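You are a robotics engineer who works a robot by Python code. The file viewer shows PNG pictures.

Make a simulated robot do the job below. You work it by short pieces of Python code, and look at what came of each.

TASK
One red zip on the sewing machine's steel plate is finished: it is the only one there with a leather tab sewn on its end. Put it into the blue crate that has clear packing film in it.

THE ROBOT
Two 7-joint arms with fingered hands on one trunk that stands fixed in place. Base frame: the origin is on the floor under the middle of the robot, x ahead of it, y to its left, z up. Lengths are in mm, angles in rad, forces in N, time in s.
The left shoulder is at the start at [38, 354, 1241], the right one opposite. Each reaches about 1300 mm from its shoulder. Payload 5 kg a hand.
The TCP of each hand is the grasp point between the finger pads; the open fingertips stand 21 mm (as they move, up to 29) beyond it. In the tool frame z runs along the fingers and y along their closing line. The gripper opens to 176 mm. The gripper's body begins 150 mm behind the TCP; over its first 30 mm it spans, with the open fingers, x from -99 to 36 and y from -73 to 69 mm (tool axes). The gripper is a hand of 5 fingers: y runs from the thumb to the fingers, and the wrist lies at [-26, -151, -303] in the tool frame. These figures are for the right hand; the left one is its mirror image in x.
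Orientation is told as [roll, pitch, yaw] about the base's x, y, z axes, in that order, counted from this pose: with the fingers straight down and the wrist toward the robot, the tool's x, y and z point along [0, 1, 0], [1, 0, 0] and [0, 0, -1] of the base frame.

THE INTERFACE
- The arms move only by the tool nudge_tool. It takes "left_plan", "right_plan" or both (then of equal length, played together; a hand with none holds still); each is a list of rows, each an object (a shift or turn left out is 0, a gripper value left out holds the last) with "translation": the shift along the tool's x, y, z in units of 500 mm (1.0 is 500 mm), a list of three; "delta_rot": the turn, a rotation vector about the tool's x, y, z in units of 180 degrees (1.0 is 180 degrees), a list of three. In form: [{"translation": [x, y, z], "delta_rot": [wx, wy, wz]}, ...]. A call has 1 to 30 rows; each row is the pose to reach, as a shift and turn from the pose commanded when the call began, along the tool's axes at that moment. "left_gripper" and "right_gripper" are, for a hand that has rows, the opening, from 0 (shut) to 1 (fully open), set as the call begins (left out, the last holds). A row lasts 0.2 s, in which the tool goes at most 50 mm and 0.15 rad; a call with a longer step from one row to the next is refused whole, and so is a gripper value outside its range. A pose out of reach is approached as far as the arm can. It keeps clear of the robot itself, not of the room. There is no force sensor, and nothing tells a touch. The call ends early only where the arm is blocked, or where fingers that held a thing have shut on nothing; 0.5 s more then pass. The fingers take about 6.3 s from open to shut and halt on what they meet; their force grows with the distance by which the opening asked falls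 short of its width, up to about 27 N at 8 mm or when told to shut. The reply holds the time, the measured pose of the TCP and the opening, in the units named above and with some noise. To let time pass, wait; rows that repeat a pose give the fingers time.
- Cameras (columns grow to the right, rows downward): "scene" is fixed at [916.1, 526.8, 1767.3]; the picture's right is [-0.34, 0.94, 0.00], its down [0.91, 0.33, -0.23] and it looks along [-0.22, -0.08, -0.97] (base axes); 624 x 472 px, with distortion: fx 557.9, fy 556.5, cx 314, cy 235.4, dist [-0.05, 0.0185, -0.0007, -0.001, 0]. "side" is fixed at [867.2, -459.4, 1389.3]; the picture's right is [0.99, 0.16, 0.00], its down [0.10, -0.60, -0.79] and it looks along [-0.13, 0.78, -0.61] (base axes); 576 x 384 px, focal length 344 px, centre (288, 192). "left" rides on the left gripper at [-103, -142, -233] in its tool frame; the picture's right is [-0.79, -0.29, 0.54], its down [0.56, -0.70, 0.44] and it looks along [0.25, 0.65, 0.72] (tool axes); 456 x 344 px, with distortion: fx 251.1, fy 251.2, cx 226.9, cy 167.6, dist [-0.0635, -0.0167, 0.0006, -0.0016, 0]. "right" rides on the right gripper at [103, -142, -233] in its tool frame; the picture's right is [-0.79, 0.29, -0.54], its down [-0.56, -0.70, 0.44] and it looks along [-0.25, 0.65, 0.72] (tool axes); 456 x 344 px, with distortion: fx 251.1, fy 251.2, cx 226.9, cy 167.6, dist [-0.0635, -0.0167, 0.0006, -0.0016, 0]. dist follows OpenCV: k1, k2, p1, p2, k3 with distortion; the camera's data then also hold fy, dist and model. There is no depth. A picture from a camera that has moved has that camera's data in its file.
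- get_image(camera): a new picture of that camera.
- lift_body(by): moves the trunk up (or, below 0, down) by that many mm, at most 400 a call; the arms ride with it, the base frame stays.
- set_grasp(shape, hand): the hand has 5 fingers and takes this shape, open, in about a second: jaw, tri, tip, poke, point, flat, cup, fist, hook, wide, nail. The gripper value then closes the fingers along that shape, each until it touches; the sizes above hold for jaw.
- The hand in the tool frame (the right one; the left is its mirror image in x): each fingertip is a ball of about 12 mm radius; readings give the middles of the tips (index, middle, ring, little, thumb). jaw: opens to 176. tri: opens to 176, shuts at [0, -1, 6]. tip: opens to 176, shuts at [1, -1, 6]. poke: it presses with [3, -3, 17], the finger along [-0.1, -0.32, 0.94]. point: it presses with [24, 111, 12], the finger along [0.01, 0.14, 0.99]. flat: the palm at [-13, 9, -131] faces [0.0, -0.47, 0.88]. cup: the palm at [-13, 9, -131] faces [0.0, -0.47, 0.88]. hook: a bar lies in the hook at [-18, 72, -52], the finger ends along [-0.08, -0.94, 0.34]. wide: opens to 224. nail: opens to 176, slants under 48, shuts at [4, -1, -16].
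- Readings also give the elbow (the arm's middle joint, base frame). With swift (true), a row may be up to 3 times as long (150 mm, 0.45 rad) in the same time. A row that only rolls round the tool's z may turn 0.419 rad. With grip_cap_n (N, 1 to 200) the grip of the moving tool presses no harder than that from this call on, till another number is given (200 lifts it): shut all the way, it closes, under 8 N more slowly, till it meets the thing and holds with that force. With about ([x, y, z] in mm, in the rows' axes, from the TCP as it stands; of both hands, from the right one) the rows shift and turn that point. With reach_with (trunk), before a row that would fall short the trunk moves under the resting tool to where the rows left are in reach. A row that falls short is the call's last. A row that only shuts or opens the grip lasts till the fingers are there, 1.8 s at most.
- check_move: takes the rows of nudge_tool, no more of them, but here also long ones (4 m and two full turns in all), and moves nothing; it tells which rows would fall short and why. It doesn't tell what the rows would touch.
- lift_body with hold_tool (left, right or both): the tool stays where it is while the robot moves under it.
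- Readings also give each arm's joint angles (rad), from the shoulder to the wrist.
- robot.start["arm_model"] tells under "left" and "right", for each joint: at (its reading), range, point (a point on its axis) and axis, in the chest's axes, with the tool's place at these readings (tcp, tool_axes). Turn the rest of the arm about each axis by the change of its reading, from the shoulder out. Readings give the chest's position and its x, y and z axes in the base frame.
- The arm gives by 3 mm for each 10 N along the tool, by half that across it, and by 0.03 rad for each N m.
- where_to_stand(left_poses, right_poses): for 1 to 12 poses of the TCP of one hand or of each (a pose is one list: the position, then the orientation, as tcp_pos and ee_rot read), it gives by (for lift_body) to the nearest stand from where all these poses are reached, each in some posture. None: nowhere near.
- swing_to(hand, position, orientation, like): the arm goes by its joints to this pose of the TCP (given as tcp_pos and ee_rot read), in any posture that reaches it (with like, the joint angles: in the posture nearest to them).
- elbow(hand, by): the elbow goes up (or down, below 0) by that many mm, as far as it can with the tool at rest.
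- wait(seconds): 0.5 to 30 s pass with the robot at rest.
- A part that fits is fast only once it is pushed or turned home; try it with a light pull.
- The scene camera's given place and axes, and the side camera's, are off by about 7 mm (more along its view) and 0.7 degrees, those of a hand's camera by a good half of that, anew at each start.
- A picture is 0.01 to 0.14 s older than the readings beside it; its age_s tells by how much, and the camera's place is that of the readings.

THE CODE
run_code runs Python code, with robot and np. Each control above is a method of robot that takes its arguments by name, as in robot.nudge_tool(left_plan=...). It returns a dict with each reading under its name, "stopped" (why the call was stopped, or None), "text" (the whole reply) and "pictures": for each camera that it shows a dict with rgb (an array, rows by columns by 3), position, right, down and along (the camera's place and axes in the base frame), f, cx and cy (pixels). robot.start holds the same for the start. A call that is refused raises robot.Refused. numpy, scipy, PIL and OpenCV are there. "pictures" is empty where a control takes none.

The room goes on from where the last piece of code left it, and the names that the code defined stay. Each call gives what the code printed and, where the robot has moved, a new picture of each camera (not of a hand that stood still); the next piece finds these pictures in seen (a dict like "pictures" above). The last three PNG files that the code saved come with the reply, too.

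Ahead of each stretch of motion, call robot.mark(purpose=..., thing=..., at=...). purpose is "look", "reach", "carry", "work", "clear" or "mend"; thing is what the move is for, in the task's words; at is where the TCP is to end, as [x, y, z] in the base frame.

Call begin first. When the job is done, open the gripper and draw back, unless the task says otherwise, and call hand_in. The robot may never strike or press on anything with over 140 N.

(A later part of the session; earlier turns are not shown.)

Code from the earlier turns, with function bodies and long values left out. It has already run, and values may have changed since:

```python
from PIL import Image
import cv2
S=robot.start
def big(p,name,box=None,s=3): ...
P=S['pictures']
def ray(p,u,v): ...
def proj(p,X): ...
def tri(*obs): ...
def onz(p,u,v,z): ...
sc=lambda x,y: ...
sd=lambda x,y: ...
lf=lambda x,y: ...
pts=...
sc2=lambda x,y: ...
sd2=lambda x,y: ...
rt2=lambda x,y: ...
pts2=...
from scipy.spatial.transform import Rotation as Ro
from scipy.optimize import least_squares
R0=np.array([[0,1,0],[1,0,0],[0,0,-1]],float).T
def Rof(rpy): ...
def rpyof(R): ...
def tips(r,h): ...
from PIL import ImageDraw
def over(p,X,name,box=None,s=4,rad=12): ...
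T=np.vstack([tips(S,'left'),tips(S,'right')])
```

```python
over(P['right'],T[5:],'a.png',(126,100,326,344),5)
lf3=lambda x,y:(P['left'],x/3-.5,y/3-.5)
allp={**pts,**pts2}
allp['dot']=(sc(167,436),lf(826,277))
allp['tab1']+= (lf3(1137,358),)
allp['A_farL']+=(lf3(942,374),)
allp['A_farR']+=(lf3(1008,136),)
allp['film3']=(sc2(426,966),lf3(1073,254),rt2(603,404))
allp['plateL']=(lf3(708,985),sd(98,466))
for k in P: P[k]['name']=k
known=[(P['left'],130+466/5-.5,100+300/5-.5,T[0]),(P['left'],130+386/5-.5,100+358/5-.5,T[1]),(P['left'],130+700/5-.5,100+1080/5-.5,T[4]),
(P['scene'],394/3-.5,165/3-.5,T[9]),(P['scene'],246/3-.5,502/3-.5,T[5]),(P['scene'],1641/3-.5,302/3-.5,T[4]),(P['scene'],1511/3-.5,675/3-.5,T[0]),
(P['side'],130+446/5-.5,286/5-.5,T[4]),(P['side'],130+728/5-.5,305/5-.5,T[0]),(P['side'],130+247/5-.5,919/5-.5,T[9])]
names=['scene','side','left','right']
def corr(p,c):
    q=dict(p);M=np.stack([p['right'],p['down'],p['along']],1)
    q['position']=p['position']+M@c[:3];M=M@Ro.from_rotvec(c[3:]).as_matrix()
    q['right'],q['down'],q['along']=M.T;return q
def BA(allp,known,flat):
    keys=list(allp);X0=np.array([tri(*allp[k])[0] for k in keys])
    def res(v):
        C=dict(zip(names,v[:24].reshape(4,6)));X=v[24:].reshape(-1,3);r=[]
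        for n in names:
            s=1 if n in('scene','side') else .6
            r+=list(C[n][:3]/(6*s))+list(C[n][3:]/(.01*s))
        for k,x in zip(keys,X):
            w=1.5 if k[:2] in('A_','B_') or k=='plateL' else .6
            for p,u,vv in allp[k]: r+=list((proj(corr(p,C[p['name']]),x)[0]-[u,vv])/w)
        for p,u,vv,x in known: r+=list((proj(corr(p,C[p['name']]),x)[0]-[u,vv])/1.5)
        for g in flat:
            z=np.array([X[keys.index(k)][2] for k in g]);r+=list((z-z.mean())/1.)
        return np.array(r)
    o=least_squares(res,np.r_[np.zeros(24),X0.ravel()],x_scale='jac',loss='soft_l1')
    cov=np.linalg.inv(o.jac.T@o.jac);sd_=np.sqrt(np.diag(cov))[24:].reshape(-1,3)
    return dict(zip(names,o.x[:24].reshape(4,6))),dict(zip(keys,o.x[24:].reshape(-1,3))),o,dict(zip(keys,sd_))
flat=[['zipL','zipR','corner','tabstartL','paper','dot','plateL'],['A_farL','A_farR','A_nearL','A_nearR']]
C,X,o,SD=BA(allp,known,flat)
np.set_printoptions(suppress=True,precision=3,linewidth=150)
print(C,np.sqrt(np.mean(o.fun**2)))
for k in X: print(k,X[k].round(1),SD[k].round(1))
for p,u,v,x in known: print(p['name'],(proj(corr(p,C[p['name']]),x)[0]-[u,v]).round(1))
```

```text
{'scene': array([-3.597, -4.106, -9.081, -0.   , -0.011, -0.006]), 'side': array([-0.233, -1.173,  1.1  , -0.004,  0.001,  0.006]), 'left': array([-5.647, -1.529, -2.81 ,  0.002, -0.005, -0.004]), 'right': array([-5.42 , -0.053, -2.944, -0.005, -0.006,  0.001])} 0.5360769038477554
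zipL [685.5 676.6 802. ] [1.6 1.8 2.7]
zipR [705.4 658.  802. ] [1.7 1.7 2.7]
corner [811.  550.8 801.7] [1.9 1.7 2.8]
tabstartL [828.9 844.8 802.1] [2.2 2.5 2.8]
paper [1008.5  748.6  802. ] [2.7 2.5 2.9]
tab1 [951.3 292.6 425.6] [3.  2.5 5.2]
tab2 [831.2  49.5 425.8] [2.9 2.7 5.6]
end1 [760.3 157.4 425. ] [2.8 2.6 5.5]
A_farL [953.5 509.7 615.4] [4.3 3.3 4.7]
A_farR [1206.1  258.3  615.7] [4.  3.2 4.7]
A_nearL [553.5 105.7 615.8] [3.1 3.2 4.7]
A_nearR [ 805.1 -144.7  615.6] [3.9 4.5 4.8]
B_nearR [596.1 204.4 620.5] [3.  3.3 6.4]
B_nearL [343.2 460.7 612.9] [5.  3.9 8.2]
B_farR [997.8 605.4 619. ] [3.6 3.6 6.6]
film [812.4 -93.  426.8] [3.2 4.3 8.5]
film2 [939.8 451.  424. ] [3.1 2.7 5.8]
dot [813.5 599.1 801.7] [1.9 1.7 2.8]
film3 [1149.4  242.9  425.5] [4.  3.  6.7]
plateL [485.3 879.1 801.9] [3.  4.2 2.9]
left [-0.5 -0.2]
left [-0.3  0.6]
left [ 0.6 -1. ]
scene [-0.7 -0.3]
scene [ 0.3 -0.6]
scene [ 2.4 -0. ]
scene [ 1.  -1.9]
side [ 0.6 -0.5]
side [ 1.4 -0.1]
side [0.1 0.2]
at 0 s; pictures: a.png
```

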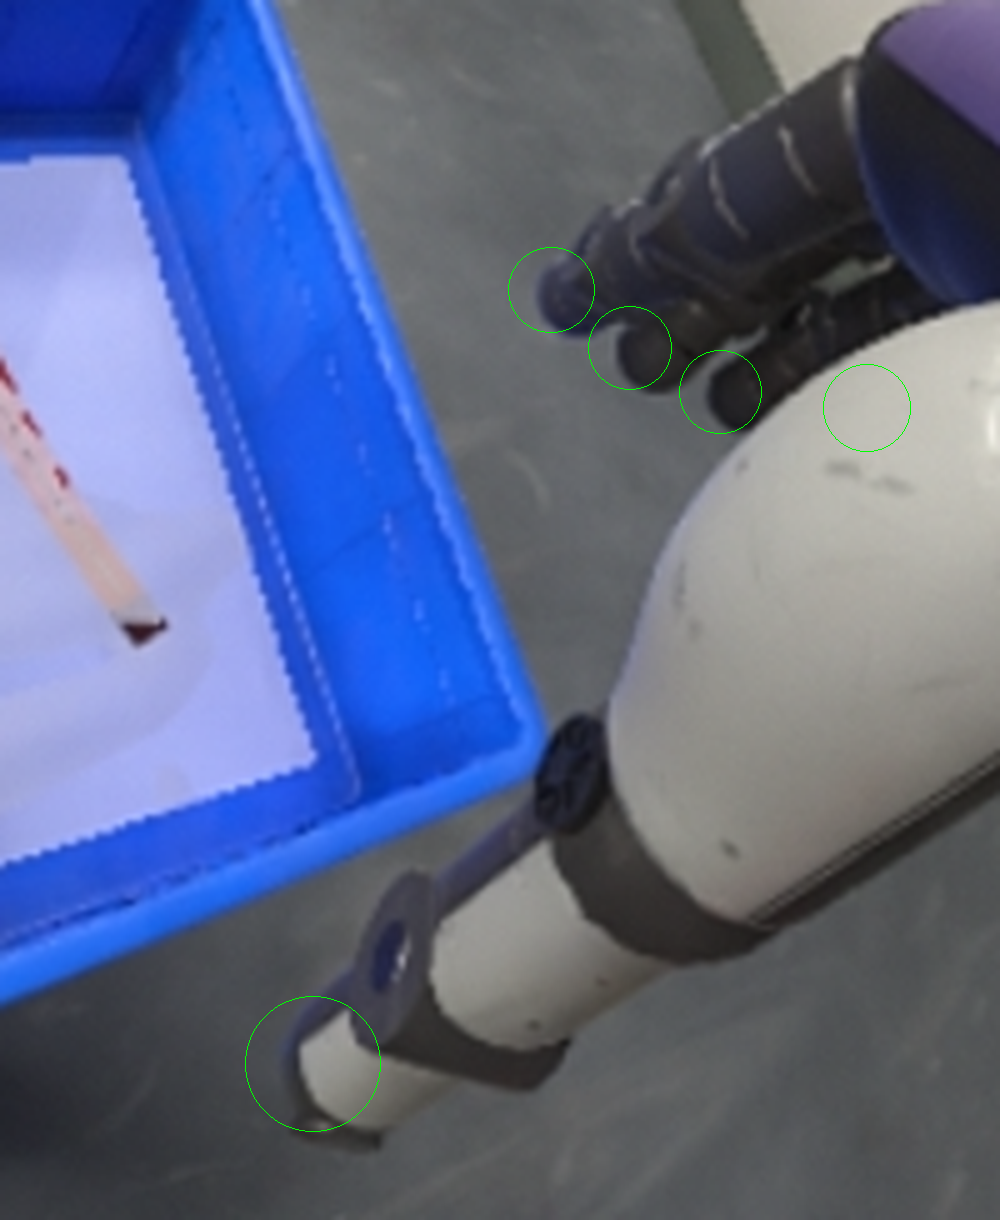

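```python
known+=[(P['right'],126+579/5-.5,100+296/5-.5,T[5]),(P['right'],126+657/5-.5,100+353/5-.5,T[6]),(P['right'],126+746/5-.5,100+395/5-.5,T[7]),(P['right'],126+347/5-.5,100+1076/5-.5,T[9])]
C,X,o,SD=BA(allp,known,flat)
print(C)
for k in ['zipL','zipR','corner','tabstartL','plateL','tab1']: print(k,X[k].round(1),SD[k].round(1))
E=(X['zipL']+X['zipR'])/2
d=X['tabstartL']-X['zipL'];d[2]=0;d/=np.linalg.norm(d);yaw=np.arctan2(d[1],d[0]);print(E,d,np.degrees(yaw))
up=np.array([0,0,1.]);lat=np.cross(up,d)
def Rty(tilt,yw): return Rof([0,-np.radians(tilt),np.radians(yw)])
print(Rty(60,49))
cmd={'p':np.array(S['left_tcp_pos']),'R':Rof(S['left_ee_rot'])}
def rows(poses,base=None):
    b=base or cmd
    return [{'translation':(b['R'].T@(p-b['p'])/500).tolist(),'delta_rot':(Ro.from_matrix(b['R'].T@R).as_rotvec()/np.pi).tolist()} for p,R in poses]
def slerp(Ra,Rb,s): return Ra@Ro.from_rotvec(s*Ro.from_matrix(Ra.T@Rb).as_rotvec()).as_matrix()
def bez(cp,s):
    cp=[np.array(c,float) for c in cp]
    while len(cp)>1: cp=[a+(b-a)*s for a,b in zip(cp,cp[1:])]
    return cp[0]
ease=lambda t:t*t*(3-2*t)
def path(cp,Rb,n,base=None):
    b=base or cmd
    return [(bez([b['p']]+list(cp),ease(i/n)),slerp(b['R'],Rb,ease(i/n))) for i in range(1,n+1)]
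for tl in (50,60,70):
    Rg=Rty(tl,47)
    pre=E-55*d+[0,0,8]
    pl=path([pre-50*d+[0,0,40]],Rg,22)
    print(tl,robot.check_move(left_plan=rows(pl))['text'])
print(robot.where_to_stand(left_poses=[list(E)+list(rpyof(Rty(60,47))),[1000,280,900]+list(rpyof(Rty(25,10))),[1000,280,680]+list(rpyof(Rty(20,10))),[830,180,450]+list(rpyof(Rty(10,25)))]))
```

```text
{'scene': array([-3.335, -5.194, -9.215, -0.002, -0.012, -0.006]), 'side': array([-0.205, -1.47 ,  2.052, -0.004,  0.001,  0.004]), 'left': array([-5.353, -1.478, -2.77 ,  0.003, -0.006, -0.004]), 'right': array([-4.453, -3.593, -0.649, -0.006, -0.008, -0.001])}
zipL [685.8 676.8 802.5] [1.6 1.7 2.6]
zipR [705.7 658.2 802.5] [1.6 1.7 2.6]
corner [811.3 551.2 802.3] [1.9 1.7 2.7]
tabstartL [829.  845.1 802.7] [2.2 2.5 2.7]
plateL [485.5 878.9 802.5] [3.  4.1 2.8]
tab1 [952.3 293.4 426.6] [3.  2.4 5. ]
[695.713 667.472 802.536] [0.648 0.761 0.   ] 49.59652244761442
[[-0.755  0.328  0.568]
 [ 0.656  0.377  0.654]
 [ 0.     0.866 -0.5  ]]
50 left hand would fall short: row 11, 12, 13, 14, 15, 16, 17 (row 11: joint 4 at its end (1 is at the shoulder); short by 6.0 mm and 0.035 rad; another posture of the arm reaches the last pose; with reach_with the robot looks for a place from which the rows are in reach)
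left fingertips at the last pose, as now bent (base frame): [[680.0, 631.0, 924.0], [659.0, 652.0, 923.0], [634.0, 668.0, 928.0], [597.0, 667.0, 946.0], [583.0, 543.0, 771.0]]
60 left hand would fall short: row 10, 11, 12, 13, 14, 15, 16, 17, 18, 19, 20, 21, 22 (row 10: joint 4 at its end (1 is at the shoulder); short by 6.0 mm and 0.035 rad; another posture of the arm reaches the last pose; with reach_with the robot looks for a place from which the rows are in reach)
left fingertips at the last pose, as now bent (base frame): [[671.0, 621.0, 934.0], [650.0, 642.0, 934.0], [624.0, 657.0, 938.0], [585.0, 654.0, 952.0], [593.0, 553.0, 761.0]]
70 left hand would fall short: row 10, 11, 12, 13, 14, 15, 16, 17, 18, 19, 20, 21, 22 (row 10: joint 4 at its end (1 is at the shoulder); short by 16.0 mm and 0.105 rad; another posture of the arm reaches the last pose; with reach_with the robot looks for a place from which the rows are in reach)
left fingertips at the last pose, as now bent (base frame): [[660.0, 609.0, 943.0], [639.0, 631.0, 942.0], [614.0, 646.0, 946.0], [573.0, 641.0, 954.0], [604.0, 565.0, 754.0]]
{'stopped': None, 'text': 'by: -100.0', 'by': -100.0, 'pictures': {}}
at 0 s; pictures: scene, side
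```

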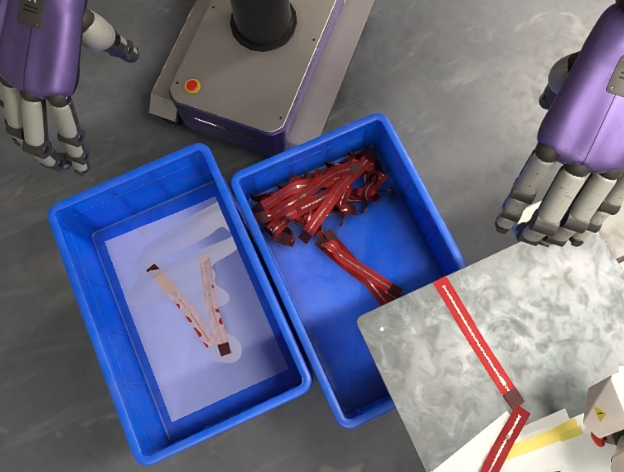

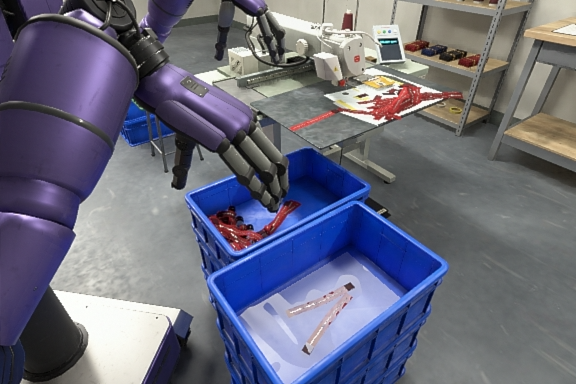

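```python
W=np.array([26,-151,-303.]);sh=np.array([38,354,1241.])
def wpath(pend,Rb,n,bulge):
    w0=cmd['p']+cmd['R']@W;w1=pend+Rb@W;out=[]
    for i in range(1,n+1):
        s=ease(i/n);R=slerp(cmd['R'],Rb,s)
        out.append((bez([w0,(w0+w1)/2+bulge,w1],s)-R@W,R))
    return out
for tl,yw in ((60,47),(60,35),(60,25),(50,40),(70,30)):
    Rg=Rty(tl,yw);pre=E-45*d+[0,0,8]
    pl=path([[650,620,930]],Rg,22) if 0 else path([[640,625,920],pre],Rg,22)
    print(tl,yw,min(np.linalg.norm(p+R@W-sh) for p,R in pl).round(),robot.check_move(left_plan=rows(pl))['text'])
```

```text
60 47 394.0 every row is in reach
left fingertips at the last pose, as now bent (base frame): [[710.0, 666.0, 894.0], [688.0, 687.0, 894.0], [663.0, 703.0, 898.0], [624.0, 700.0, 912.0], [632.0, 599.0, 721.0]]
60 35 402.0 every row is in reach
left fingertips at the last pose, as now bent (base frame): [[716.0, 656.0, 894.0], [699.0, 681.0, 894.0], [678.0, 702.0, 898.0], [638.0, 707.0, 912.0], [626.0, 606.0, 721.0]]
60 25 413.0 every row is in reach
left fingertips at the last pose, as now bent (base frame): [[719.0, 647.0, 894.0], [707.0, 674.0, 894.0], [690.0, 698.0, 898.0], [652.0, 710.0, 912.0], [622.0, 614.0, 721.0]]
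50 40 407.0 every row is in reach
left fingertips at the last pose, as now bent (base frame): [[724.0, 669.0, 884.0], [705.0, 693.0, 883.0], [683.0, 712.0, 888.0], [645.0, 716.0, 906.0], [617.0, 594.0, 731.0]]
70 30 402.0 every row is in reach
left fingertips at the last pose, as now bent (base frame): [[704.0, 644.0, 903.0], [690.0, 670.0, 902.0], [670.0, 692.0, 906.0], [630.0, 700.0, 914.0], [638.0, 618.0, 715.0]]
at 0 s; pictures: scene, side
```

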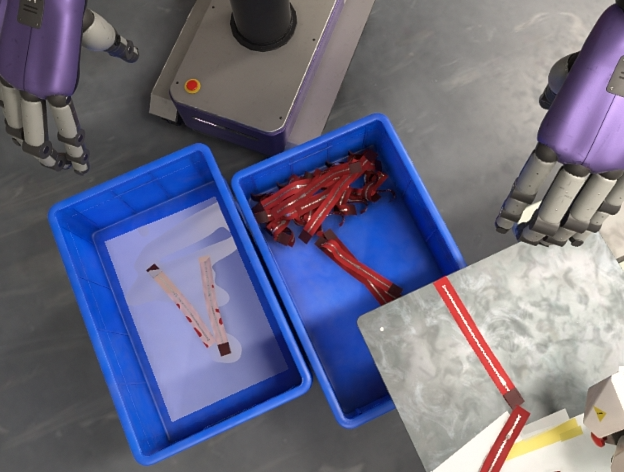

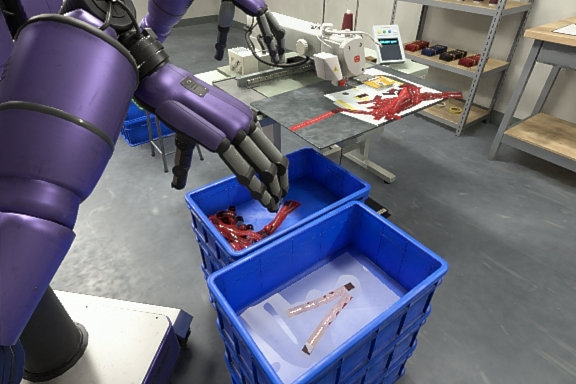

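```python
def show(r):
    print('stopped',r['stopped'],'t',r['t']);
    for k in ('left_tcp_pos','left_ee_rot','left_grip_width','left_fingertips','left_joint angles','left_elbow','right_tcp_pos','chest position'): print(k,r[k])
    print('tips',tips(r,'left').round(1).tolist());print('cmd',cmd['p'].round(1),rpyof(cmd['R']))
def go(pl,**kw):
    r=robot.nudge_tool(left_plan=rows(pl),**kw)
    if r['stopped'] is None: cmd['p'],cmd['R']=pl[-1]
    else: print(r['text']);cmd['p'],cmd['R']=np.array(r['left_tcp_pos']),Rof(r['left_ee_rot'])
    show(r);return r
Rg=Rty(62,44);pre=E-48*d+[0,0,8]
robot.mark(purpose='reach',thing='finished red zip with the leather tab',at=(E+15*d).round().tolist())
r=robot.set_grasp(shape='tip',hand='left');show(r)
pl=path([[650,630,920],pre],Rg,24)
ck=robot.check_move(left_plan=rows(pl))['text'];print(ck)
ft=np.array(r['left_fingertips']);n_=np.array([.709,.705,0])
clr=min(np.hypot(min((x-E)@n_,0),x[2]-E[2]) for p,R in pl for x in p+ft@R.T);print('clearance',clr)
if ck.startswith('every') and clr>35:
    r1=go(pl,left_gripper=0.25)
```

```text
stopped None t 0.9
left_tcp_pos [541.3, 704.0, 1041.9]
left_ee_rot [0.003, 0.004, 0.005]
left_grip_width 168.4
left_fingertips [[-0.6, 100.1, 5.4], [15.8, -6.0, -74.3], [43.7, -13.4, -88.9], [64.1, -15.8, -99.1], [-0.1, -100.7, 4.0]]
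left_joint angles [0.08, 1.044, 0.696, 2.171, 1.206, -1.784, 0.23]
left_elbow [67.2, 797.7, 1009.5]
right_tcp_pos [659.5, 62.0, 981.6]
chest position [36.3, 0.6, 1242.0]
tips [[641.4, 703.9, 1036.1], [535.5, 719.5, 1116.3], [528.0, 747.4, 1131.0], [525.6, 767.7, 1141.3], [440.6, 703.4, 1038.3]]
cmd [ 542.9  703.6 1043.1] [0.002 0.002 0.002]
every row is in reach
left fingertips at the last pose, as now bent (base frame): [[699.0, 667.0, 897.0], [601.0, 593.0, 842.0], [570.0, 603.0, 841.0], [547.0, 609.0, 845.0], [630.0, 600.0, 719.0]]
clearance 93.84790760613475
stopped None t 7.1
left_tcp_pos [662.4, 630.8, 810.3]
left_ee_rot [0.003, -1.081, 0.769]
left_grip_width 52.1
left_fingertips [[-10.1, 35.3, 7.2], [22.8, -6.8, -82.6], [43.6, -12.4, -96.7], [63.2, -14.9, -107.8], [0.1, -36.6, 5.0]]
left_joint angles [-0.22, 0.168, 0.021, 2.084, -1.424, -0.822, 1.433]
left_elbow [-65.1, 441.7, 759.2]
right_tcp_pos [659.7, 62.1, 981.5]
chest position [35.6, 0.0, 1241.7]
tips [[685.9, 639.5, 838.0], [592.0, 594.1, 843.2], [566.7, 598.4, 844.9], [545.2, 604.8, 848.0], [653.1, 622.0, 775.7]]
cmd [664.6 630.9 810.5] [ 0.    -1.082  0.768]
at 7 s; pictures: scene, left, side
```

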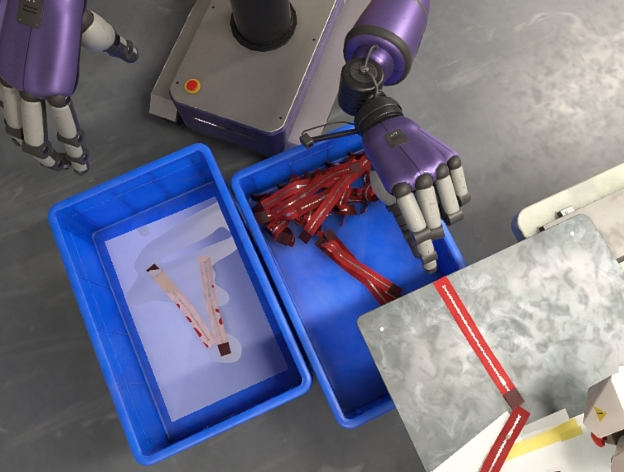

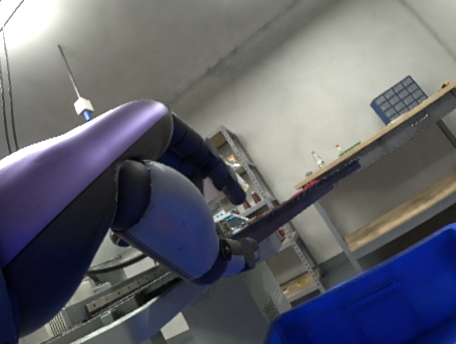

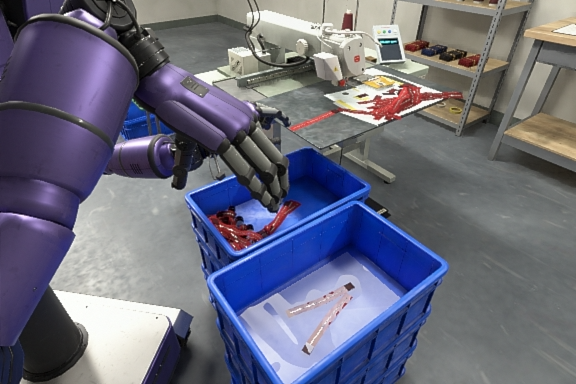

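```python
def cam(n,src=None):
    p=(src or seen)[n];return corr(p,C[n])
def look(r,extra=(),boxes=None):
    b=boxes or {'left':(170,130,370,300),'scene':(390,220,540,430),'side':(240,85,360,160)}
    for n,f in zip(b,'abc'):
        p=cam(n);box=b[n];s=int(1200/max(box[2]-box[0],box[3]-box[1]))
        im=Image.fromarray(p['rgb']).crop(box);im=im.resize((im.width*s,im.height*s),Image.LANCZOS)
        if n=='left': im=im.point(lambda v:255*(v/255)**.6)
        dr=ImageDraw.Draw(im)
        for x,rad in [(t,12) for t in tips(r,'left')[[0,4]]]+[(np.array(e),0) for e in extra]:
            u,v=proj(p,x)[0];rr=max(rad*p['f']/((x-p['position'])@p['along'])*s,2)
            u=(u+.5-box[0])*s;v=(v+.5-box[1])*s;dr.ellipse((u-rr,v-rr,u+rr,v+rr),outline=(0,255,0))
        im.save(f+'.png')
r=robot.get_image(camera='left');print(r.keys());print(r['text'])
print(cam('left')['position'])
edge=[X['corner']+(X['plateL']-X['corner'])*s for s in np.linspace(0,1,12)]
look(r if 'left_fingertips' in r else r1,edge+[X['zipL'],X['zipR']])
seen1=dict(seen)
```

```text
dict_keys(['stopped', 'text', 'taken', 'pictures'])
taken
[532.372 365.799 796.382]
at 9 s; pictures: a.png, b.png, c.png
```

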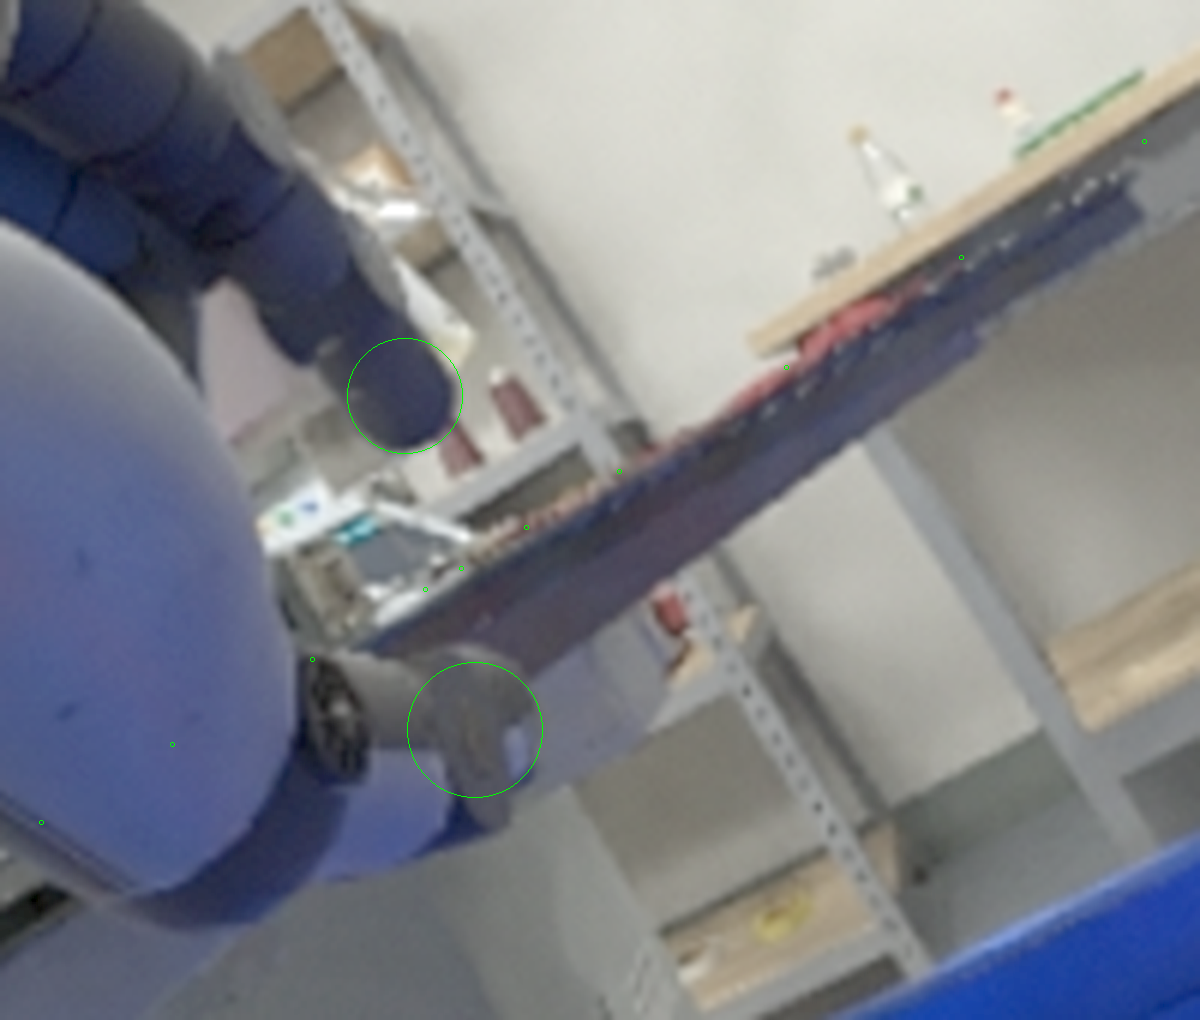

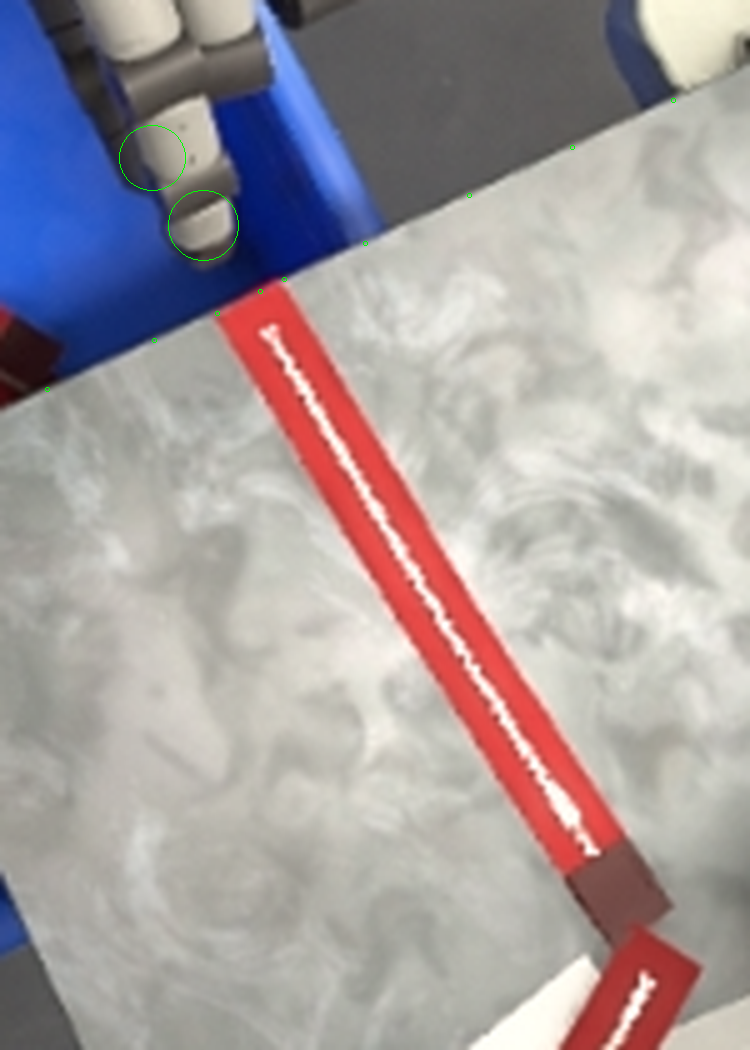

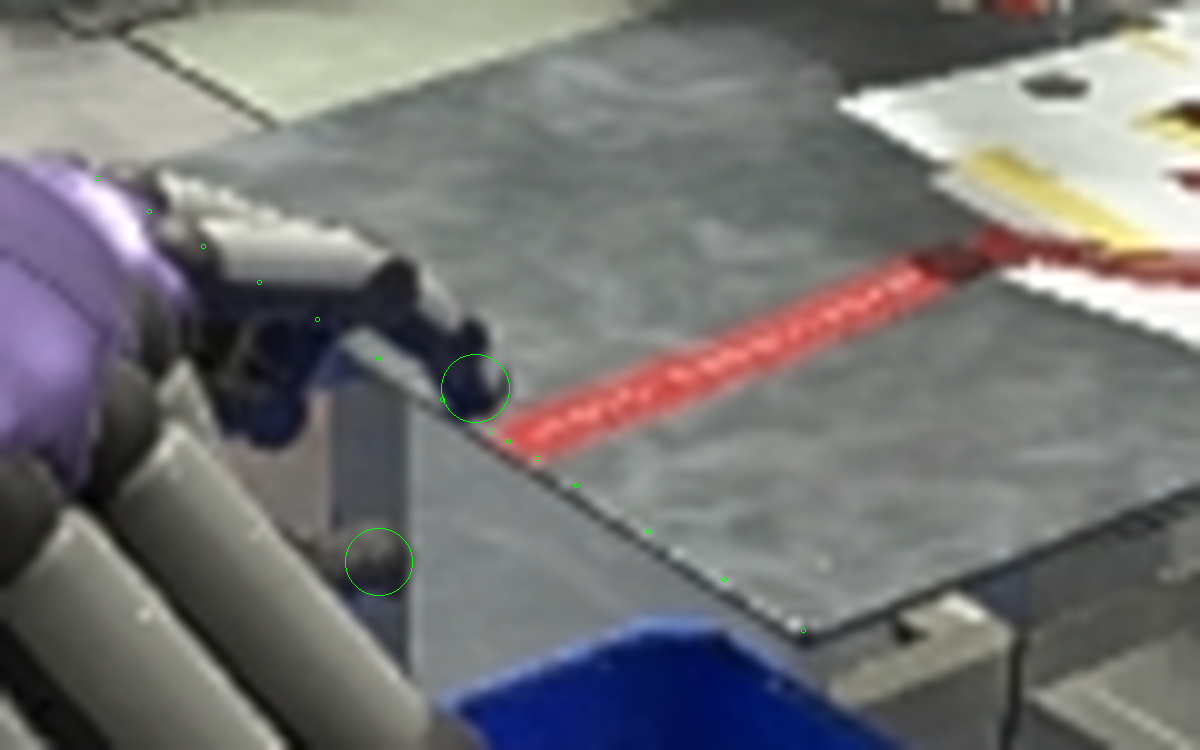

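```python
def avg(n,k=8):
    ps=[robot.get_image(camera=n)['pictures'][n] for _ in range(k)]
    p=dict(ps[-1]);p['rgb']=np.mean([q['rgb'] for q in ps],0).round().astype(np.uint8)
    for a in ('position','right','down','along'): p[a]=np.mean([q[a] for q in ps],0)
    return corr(p,C[n])
def level(p,yw,f=1200,w=1500,h=700,g=.5,pitch=0):
    a=np.array([np.cos(np.radians(yw)),np.sin(np.radians(yw)),0]);rt=np.cross(a,up)
    a=a*np.cos(np.radians(pitch))+up*np.sin(np.radians(pitch));dn=np.cross(a,rt)
    u,v=np.meshgrid(np.arange(w)-w/2,np.arange(h)-h/2)
    D=a+u[...,None]/f*rt+v[...,None]/f*dn
    x=D@p['right']/(D@p['along']);y=D@p['down']/(D@p['along']);k=p['dist'];r2=x*x+y*y
    xd=x*(1+k[0]*r2+k[1]*r2*r2)+2*k[2]*x*y+k[3]*(r2+2*x*x);yd=y*(1+k[0]*r2+k[1]*r2*r2)+k[2]*(r2+2*y*y)+2*k[3]*x*y
    im=cv2.remap(p['rgb'],(xd*p['f']+p['cx']).astype('f'),(yd*p['fy']+p['cy']).astype('f'),cv2.INTER_CUBIC)
    im=(255*(im/255)**g).astype(np.uint8)
    return dict(rgb=im,position=p['position'],right=rt,down=dn,along=a,f=f,cx=w/2,cy=h/2)
L1=avg('left');print(L1['position'])
V=level(L1,58);Image.fromarray(V['rgb']).save('a.png')
print(proj(V,[X['zipL'],X['zipR'],X['corner'],X['plateL'],X['paper']]))
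big(seen['scene'],'b.png',(480,140,624,280),6)
big(seen['side'],'c.png',(240,70,440,200),6)
for uv in ((513,222),(517,240),(519,215),(524,237),(620,165)): print(onz(cam('scene'),*uv,780),onz(cam('scene'),*uv,750))
```

```text
[532.572 365.721 796.381]
[[ 628.53   328.634]
 [ 721.09   328.215]
 [1293.331  326.699]
 [-162.278  332.188]
 [1166.71   337.013]]
[541.3 766.8 780. ] [530.1 774.1 750. ]
[571.9 783.1 780. ] [561.6 791.  750. ]
[524.3 773.6 780. ] [512.6 781.2 750. ]
[561.8 793.8 780. ] [551.2 802.  750. ]
[359.5 930.4 780. ] [342.8 942.7 750. ]
at 12 s; pictures: a.png, b.png, c.png
```

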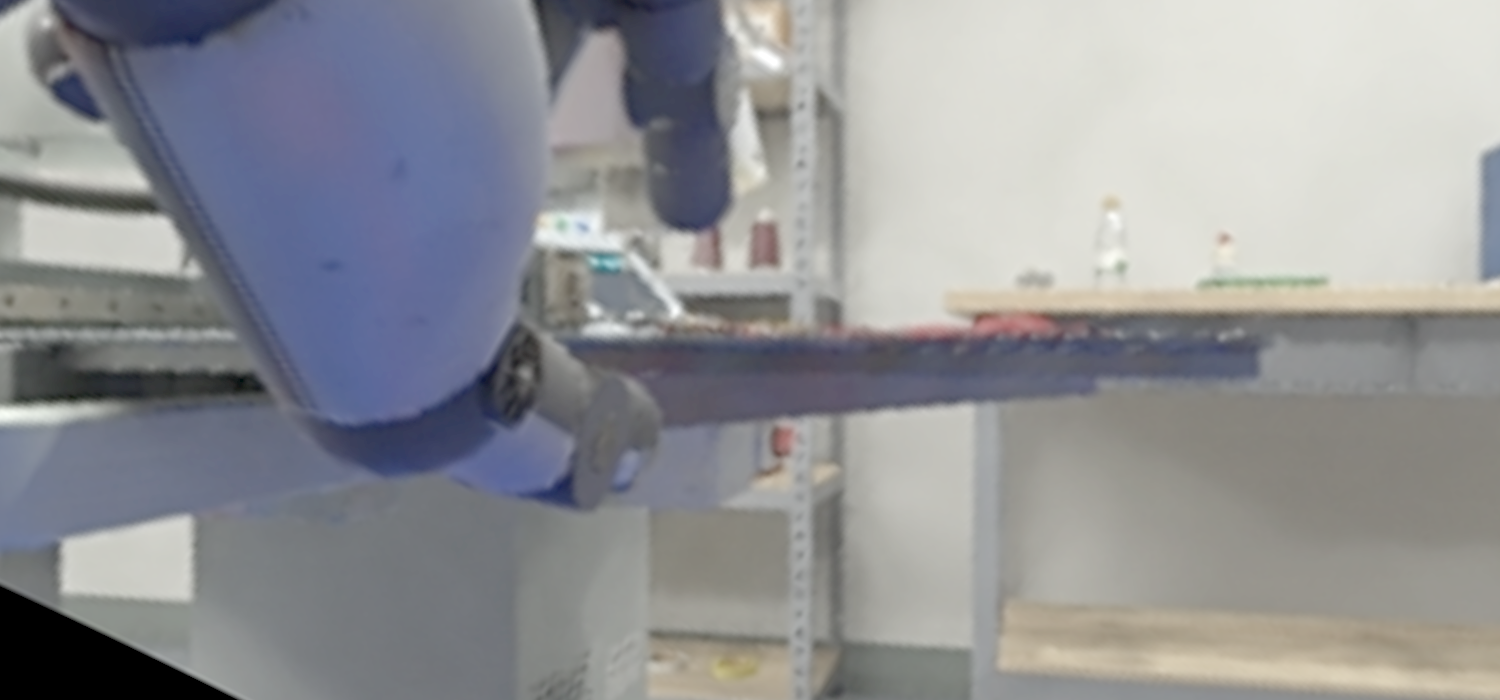

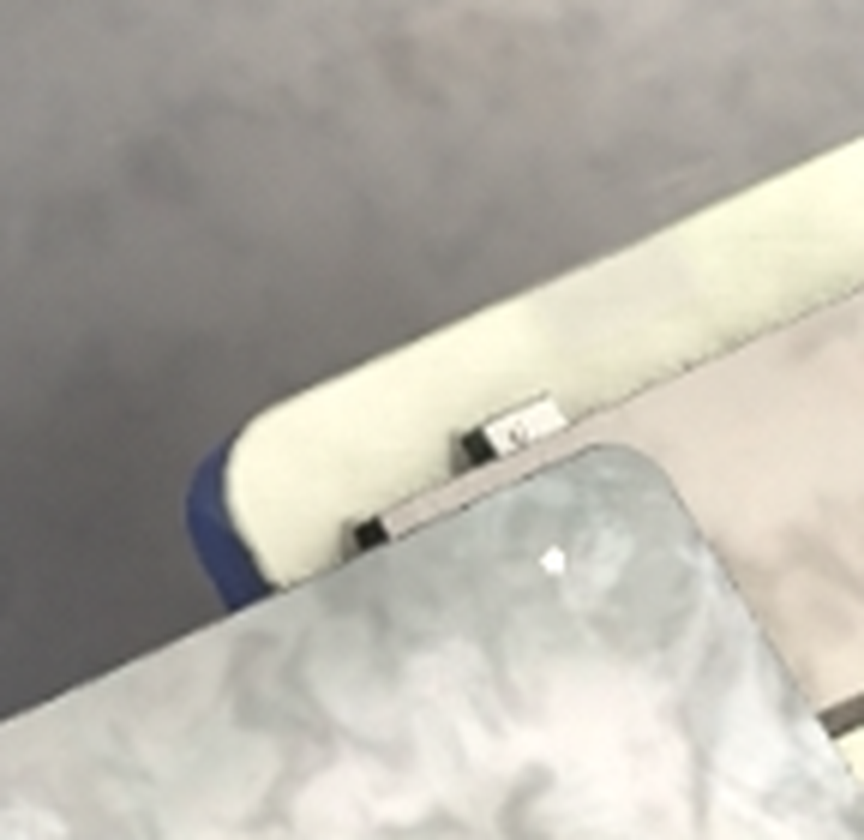

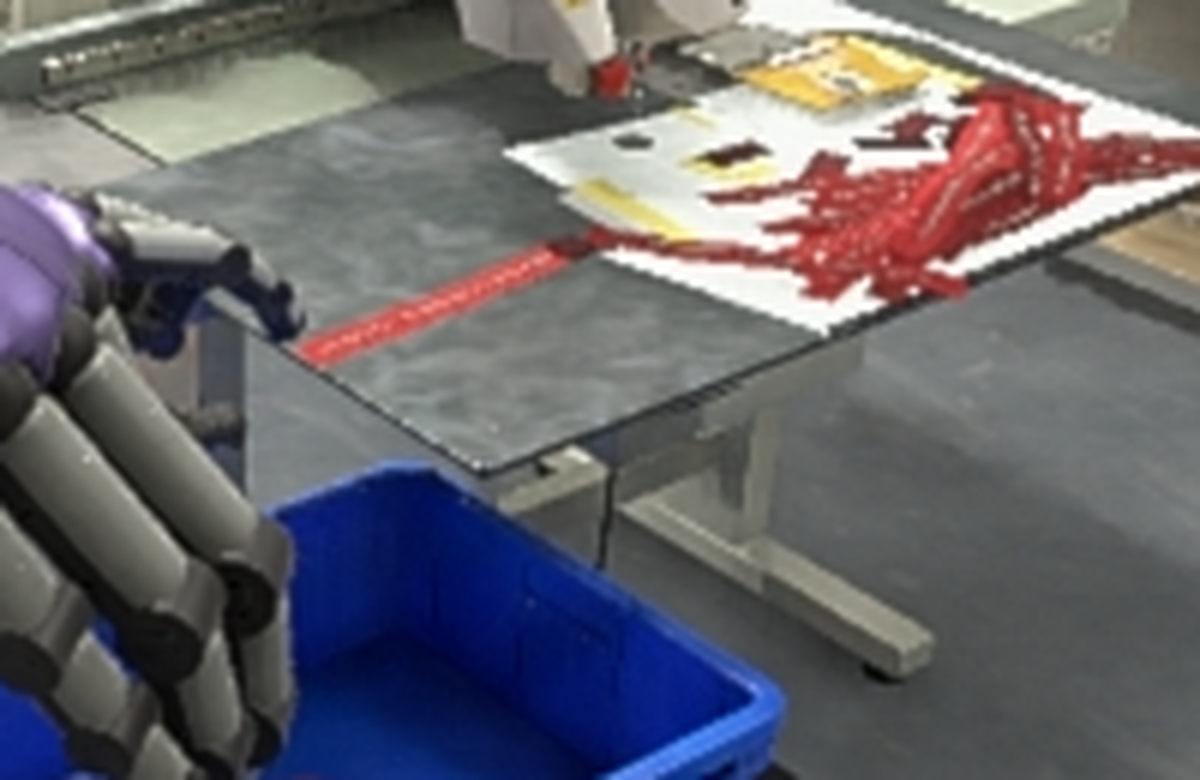

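```python
cmd['p']=np.array(r1['left_tcp_pos'])
E[2]=800.
Rg2=Rty(60,47)@Ro.from_rotvec([0,0,np.radians(-14)]).as_matrix()
ic=E+30*d-1.0*lat+[0,0,13.5]
pg=ic-Rg2@np.array([-10,20.5,7]);print(pg,'thumb',pg+Rg2@np.array([0,-21.8,5]))
def loc(x): return np.array([(x-E)@d,(x-E)@lat,(x-E)@up]).T.round(1)
pl=path([pg-30*d,pg],Rg2,8)
for p,R in pl: print(loc(p+R@np.array([-10,29,7])),loc(p+R@np.array([0,-30.5,5])))
r2=go(pl,left_gripper=0.18)
print(loc(tips(r2,'left')))
```

```text
[700.708 680.312 797.679] thumb [700.305 672.147 776.86 ]
[-27.9  -9.7  31.6] [-56.7   2.5 -20. ]
[-20.2  -8.2  29.2] [-49.5   2.2 -22.5]
[-9.5 -6.2 26.3] [-39.5   1.6 -25.5]
[ 2.5 -4.  23.7] [-28.1   0.8 -28.1]
[14.3 -2.1 21.9] [-16.9  -0.2 -29.7]
[24.5 -0.5 21. ] [ -7.2  -1.2 -30.4]
[31.6  0.5 20.7] [ -0.3  -2.  -30.5]
[34.2  0.9 20.6] [  2.2  -2.4 -30.5]
stopped None t 15.9
left_tcp_pos [699.3, 678.5, 794.3]
left_ee_rot [-0.391, -1.001, 1.277]
left_grip_width 37.6
left_fingertips [[-11.6, 19.1, 3.3], [22.5, -7.7, -94.0], [43.2, -11.8, -106.3], [62.9, -13.0, -117.4], [1.8, -19.8, 3.1]]
left_joint angles [-0.065, 0.229, -0.028, 1.944, -1.354, -1.065, 1.6]
left_elbow [9.3, 465.9, 753.0]
right_tcp_pos [660.3, 62.1, 982.5]
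chest position [34.8, -0.1, 1241.9]
tips [[713.4, 683.8, 811.1], [624.8, 627.8, 830.1], [600.5, 629.8, 828.5], [578.2, 633.4, 829.0], [696.6, 671.3, 775.7]]
cmd [700.7 680.3 797.7] [-0.397 -0.998  1.283]
[[  23.9   -2.9   11.1]
 [ -76.2   28.3   30.1]
 [ -90.4   48.1   28.5]
 [-102.1   67.4   29. ]
 [   3.5    1.8  -24.3]]
at 16 s; pictures: scene, left, side
```

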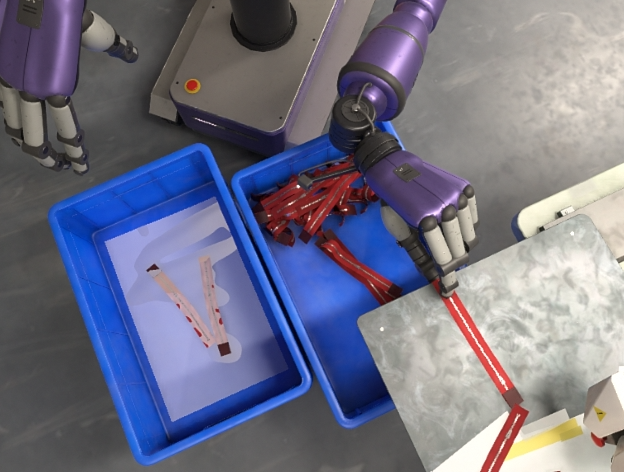

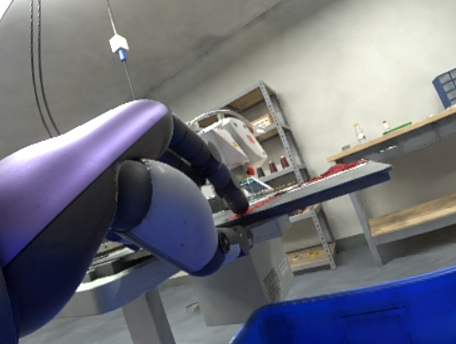

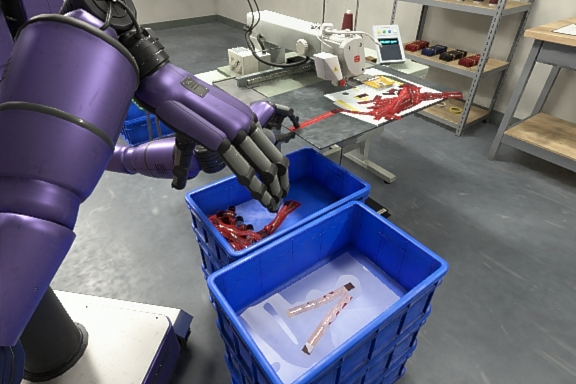

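```python
look(r2)
L2=avg('left',4);print(L2['position'])
V=level(L2,62);Image.fromarray(V['rgb']).save('a.png');print(proj(V,tips(r2,'left')[[0,4]]),proj(V,[E]))
```

```text
[615.592 395.775 817.131]
[[554.794 374.02 ]
 [503.397 526.695]] [[504.335 424.078]]
at 16 s; pictures: b.png, c.png, a.png
```

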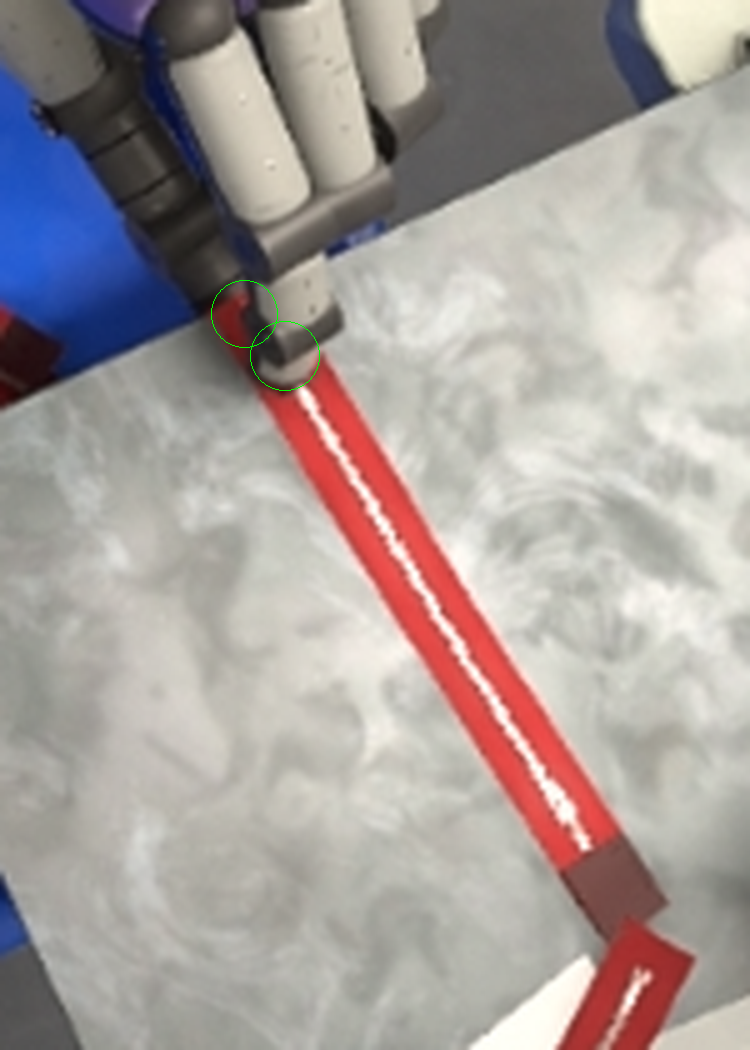

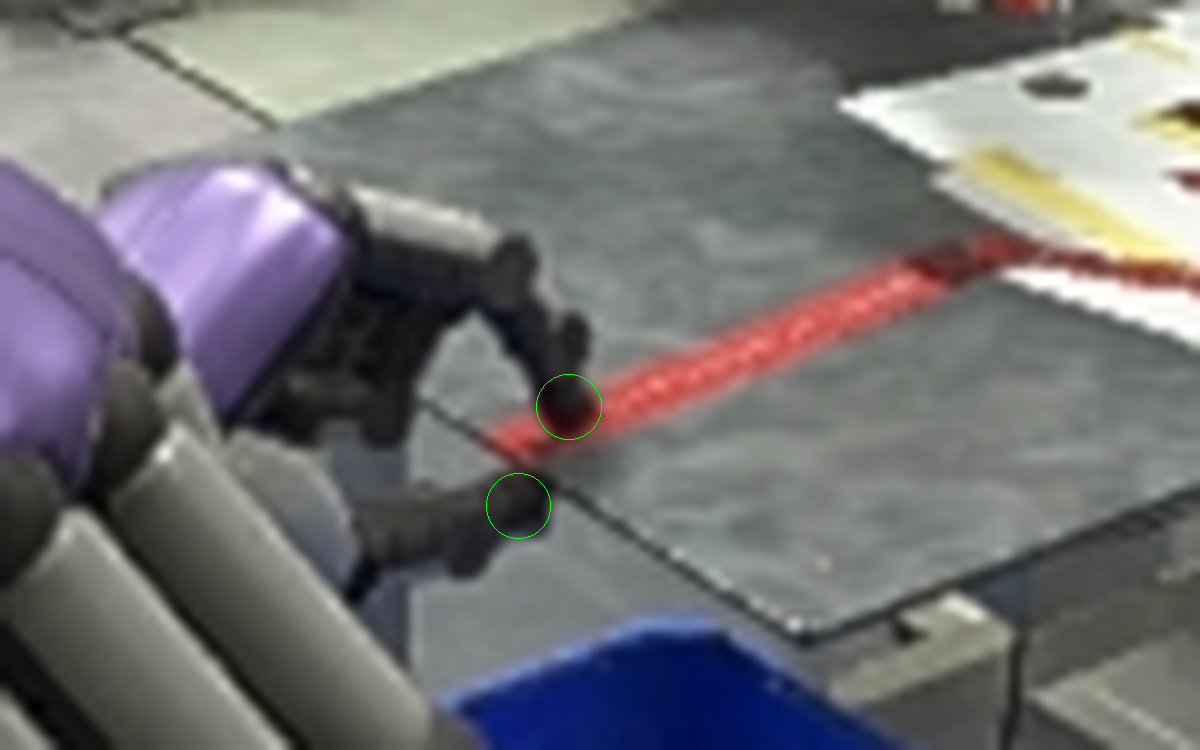

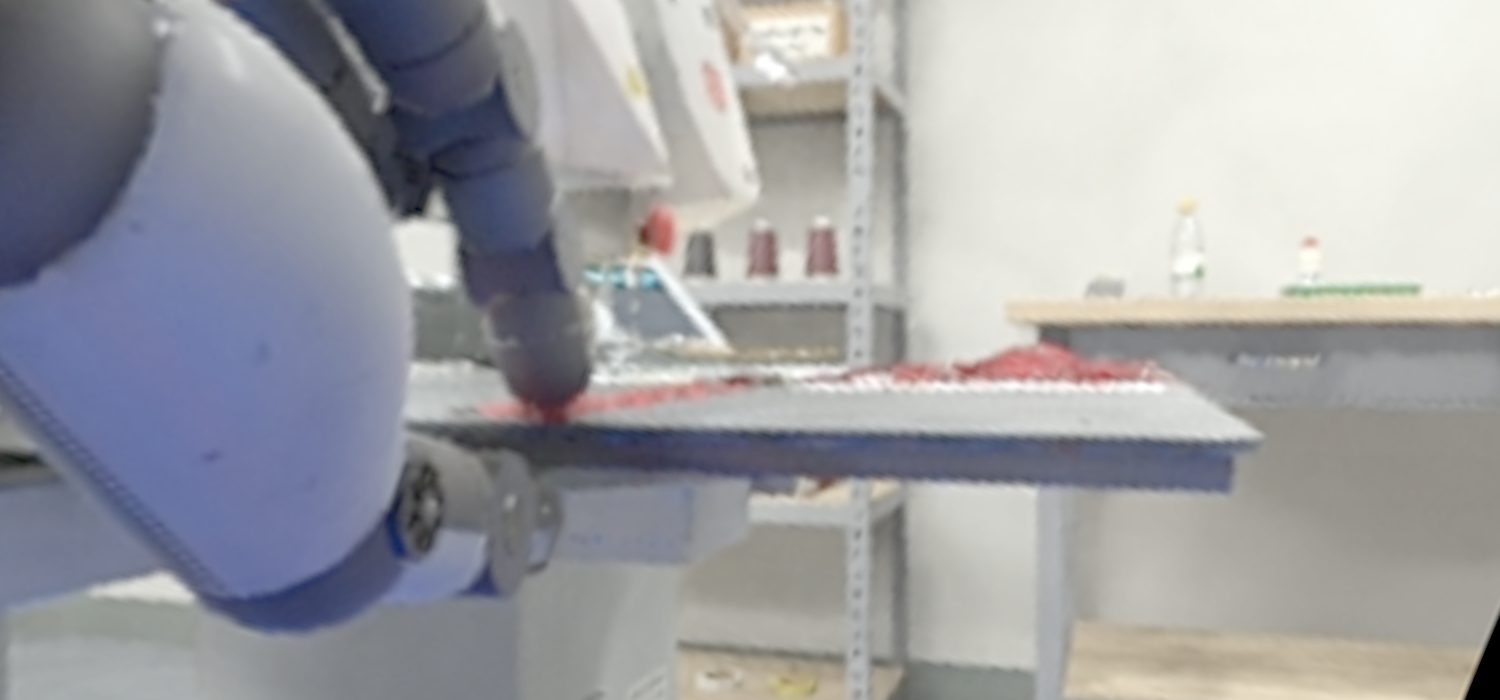

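```python
for rr,pp in ((S,P['left']),(r1,seen1['left']),(r2,seen['left'])):
    print(Rof(rr['left_ee_rot']).T@(pp['position']-np.array(rr['left_tcp_pos'])))
print(r2['text'])
S2=avg('scene',6);D2=avg('side',6)
def strip(ps,box,s,name,vert=False):
    ims=[np.array(Image.fromarray(p['rgb']).crop(box).resize(((box[2]-box[0])*s,(box[3]-box[1])*s),Image.LANCZOS)) for p in ps]
    Image.fromarray(np.vstack(ims) if vert else np.hstack(ims)).save(name)
strip([P['scene'],seen1['scene'],S2],(470,370,550,472),7,'a.png')
strip([P['side'],seen1['side'],D2],(310,80,470,130),8,'b.png',True)
V=level(L2,66,f=2400,pitch=-2,g=.7);Image.fromarray(V['rgb']).save('c.png')
```

```text
[-103.353 -142.272 -232.123]
[-102.011 -143.706 -233.299]
[-103.736 -140.672 -234.628]
t: 15.9
left_tcp_pos: [699.3, 678.5, 794.3]
left_ee_rot: [-0.391, -1.001, 1.277]
left_grip_width: 37.6
left_shape: tip
left_fingertips: [[-11.6, 19.1, 3.3], [22.5, -7.7, -94.0], [43.2, -11.8, -106.3], [62.9, -13.0, -117.4], [1.8, -19.8, 3.1]]
left_joint angles: [-0.065, 0.229, -0.028, 1.944, -1.354, -1.065, 1.6]
left_elbow: [9.3, 465.9, 753.0]
right_tcp_pos: [660.3, 62.1, 982.5]
right_ee_rot: [0.001, 0.001, 0.001]
right_grip_width: 175.4
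right_shape: jaw
right_fingertips: [[11.0, 100.0, 5.8], [-18.4, 100.3, 6.6], [-47.8, 101.3, 0.3], [-75.2, 97.6, -31.7], [0.2, -101.2, 3.7]]
right_joint angles: [1.279, 0.105, -1.121, 1.951, 0.606, -2.039, 1.347]
right_elbow: [510.2, -373.8, 1077.9]
left joints allow a turn about the tool's z of: [5.411, -2.094]
trunk travel left (down, up): [-400.0, 401.0]
chest position: [34.8, -0.1, 1241.9]
chest axes: [[0.9964, -0.0001, -0.0845], [0.0, 1.0, 0.0], [0.0845, 0.0, 0.9964]]
at 16 s; pictures: a.png, b.png, c.png
```

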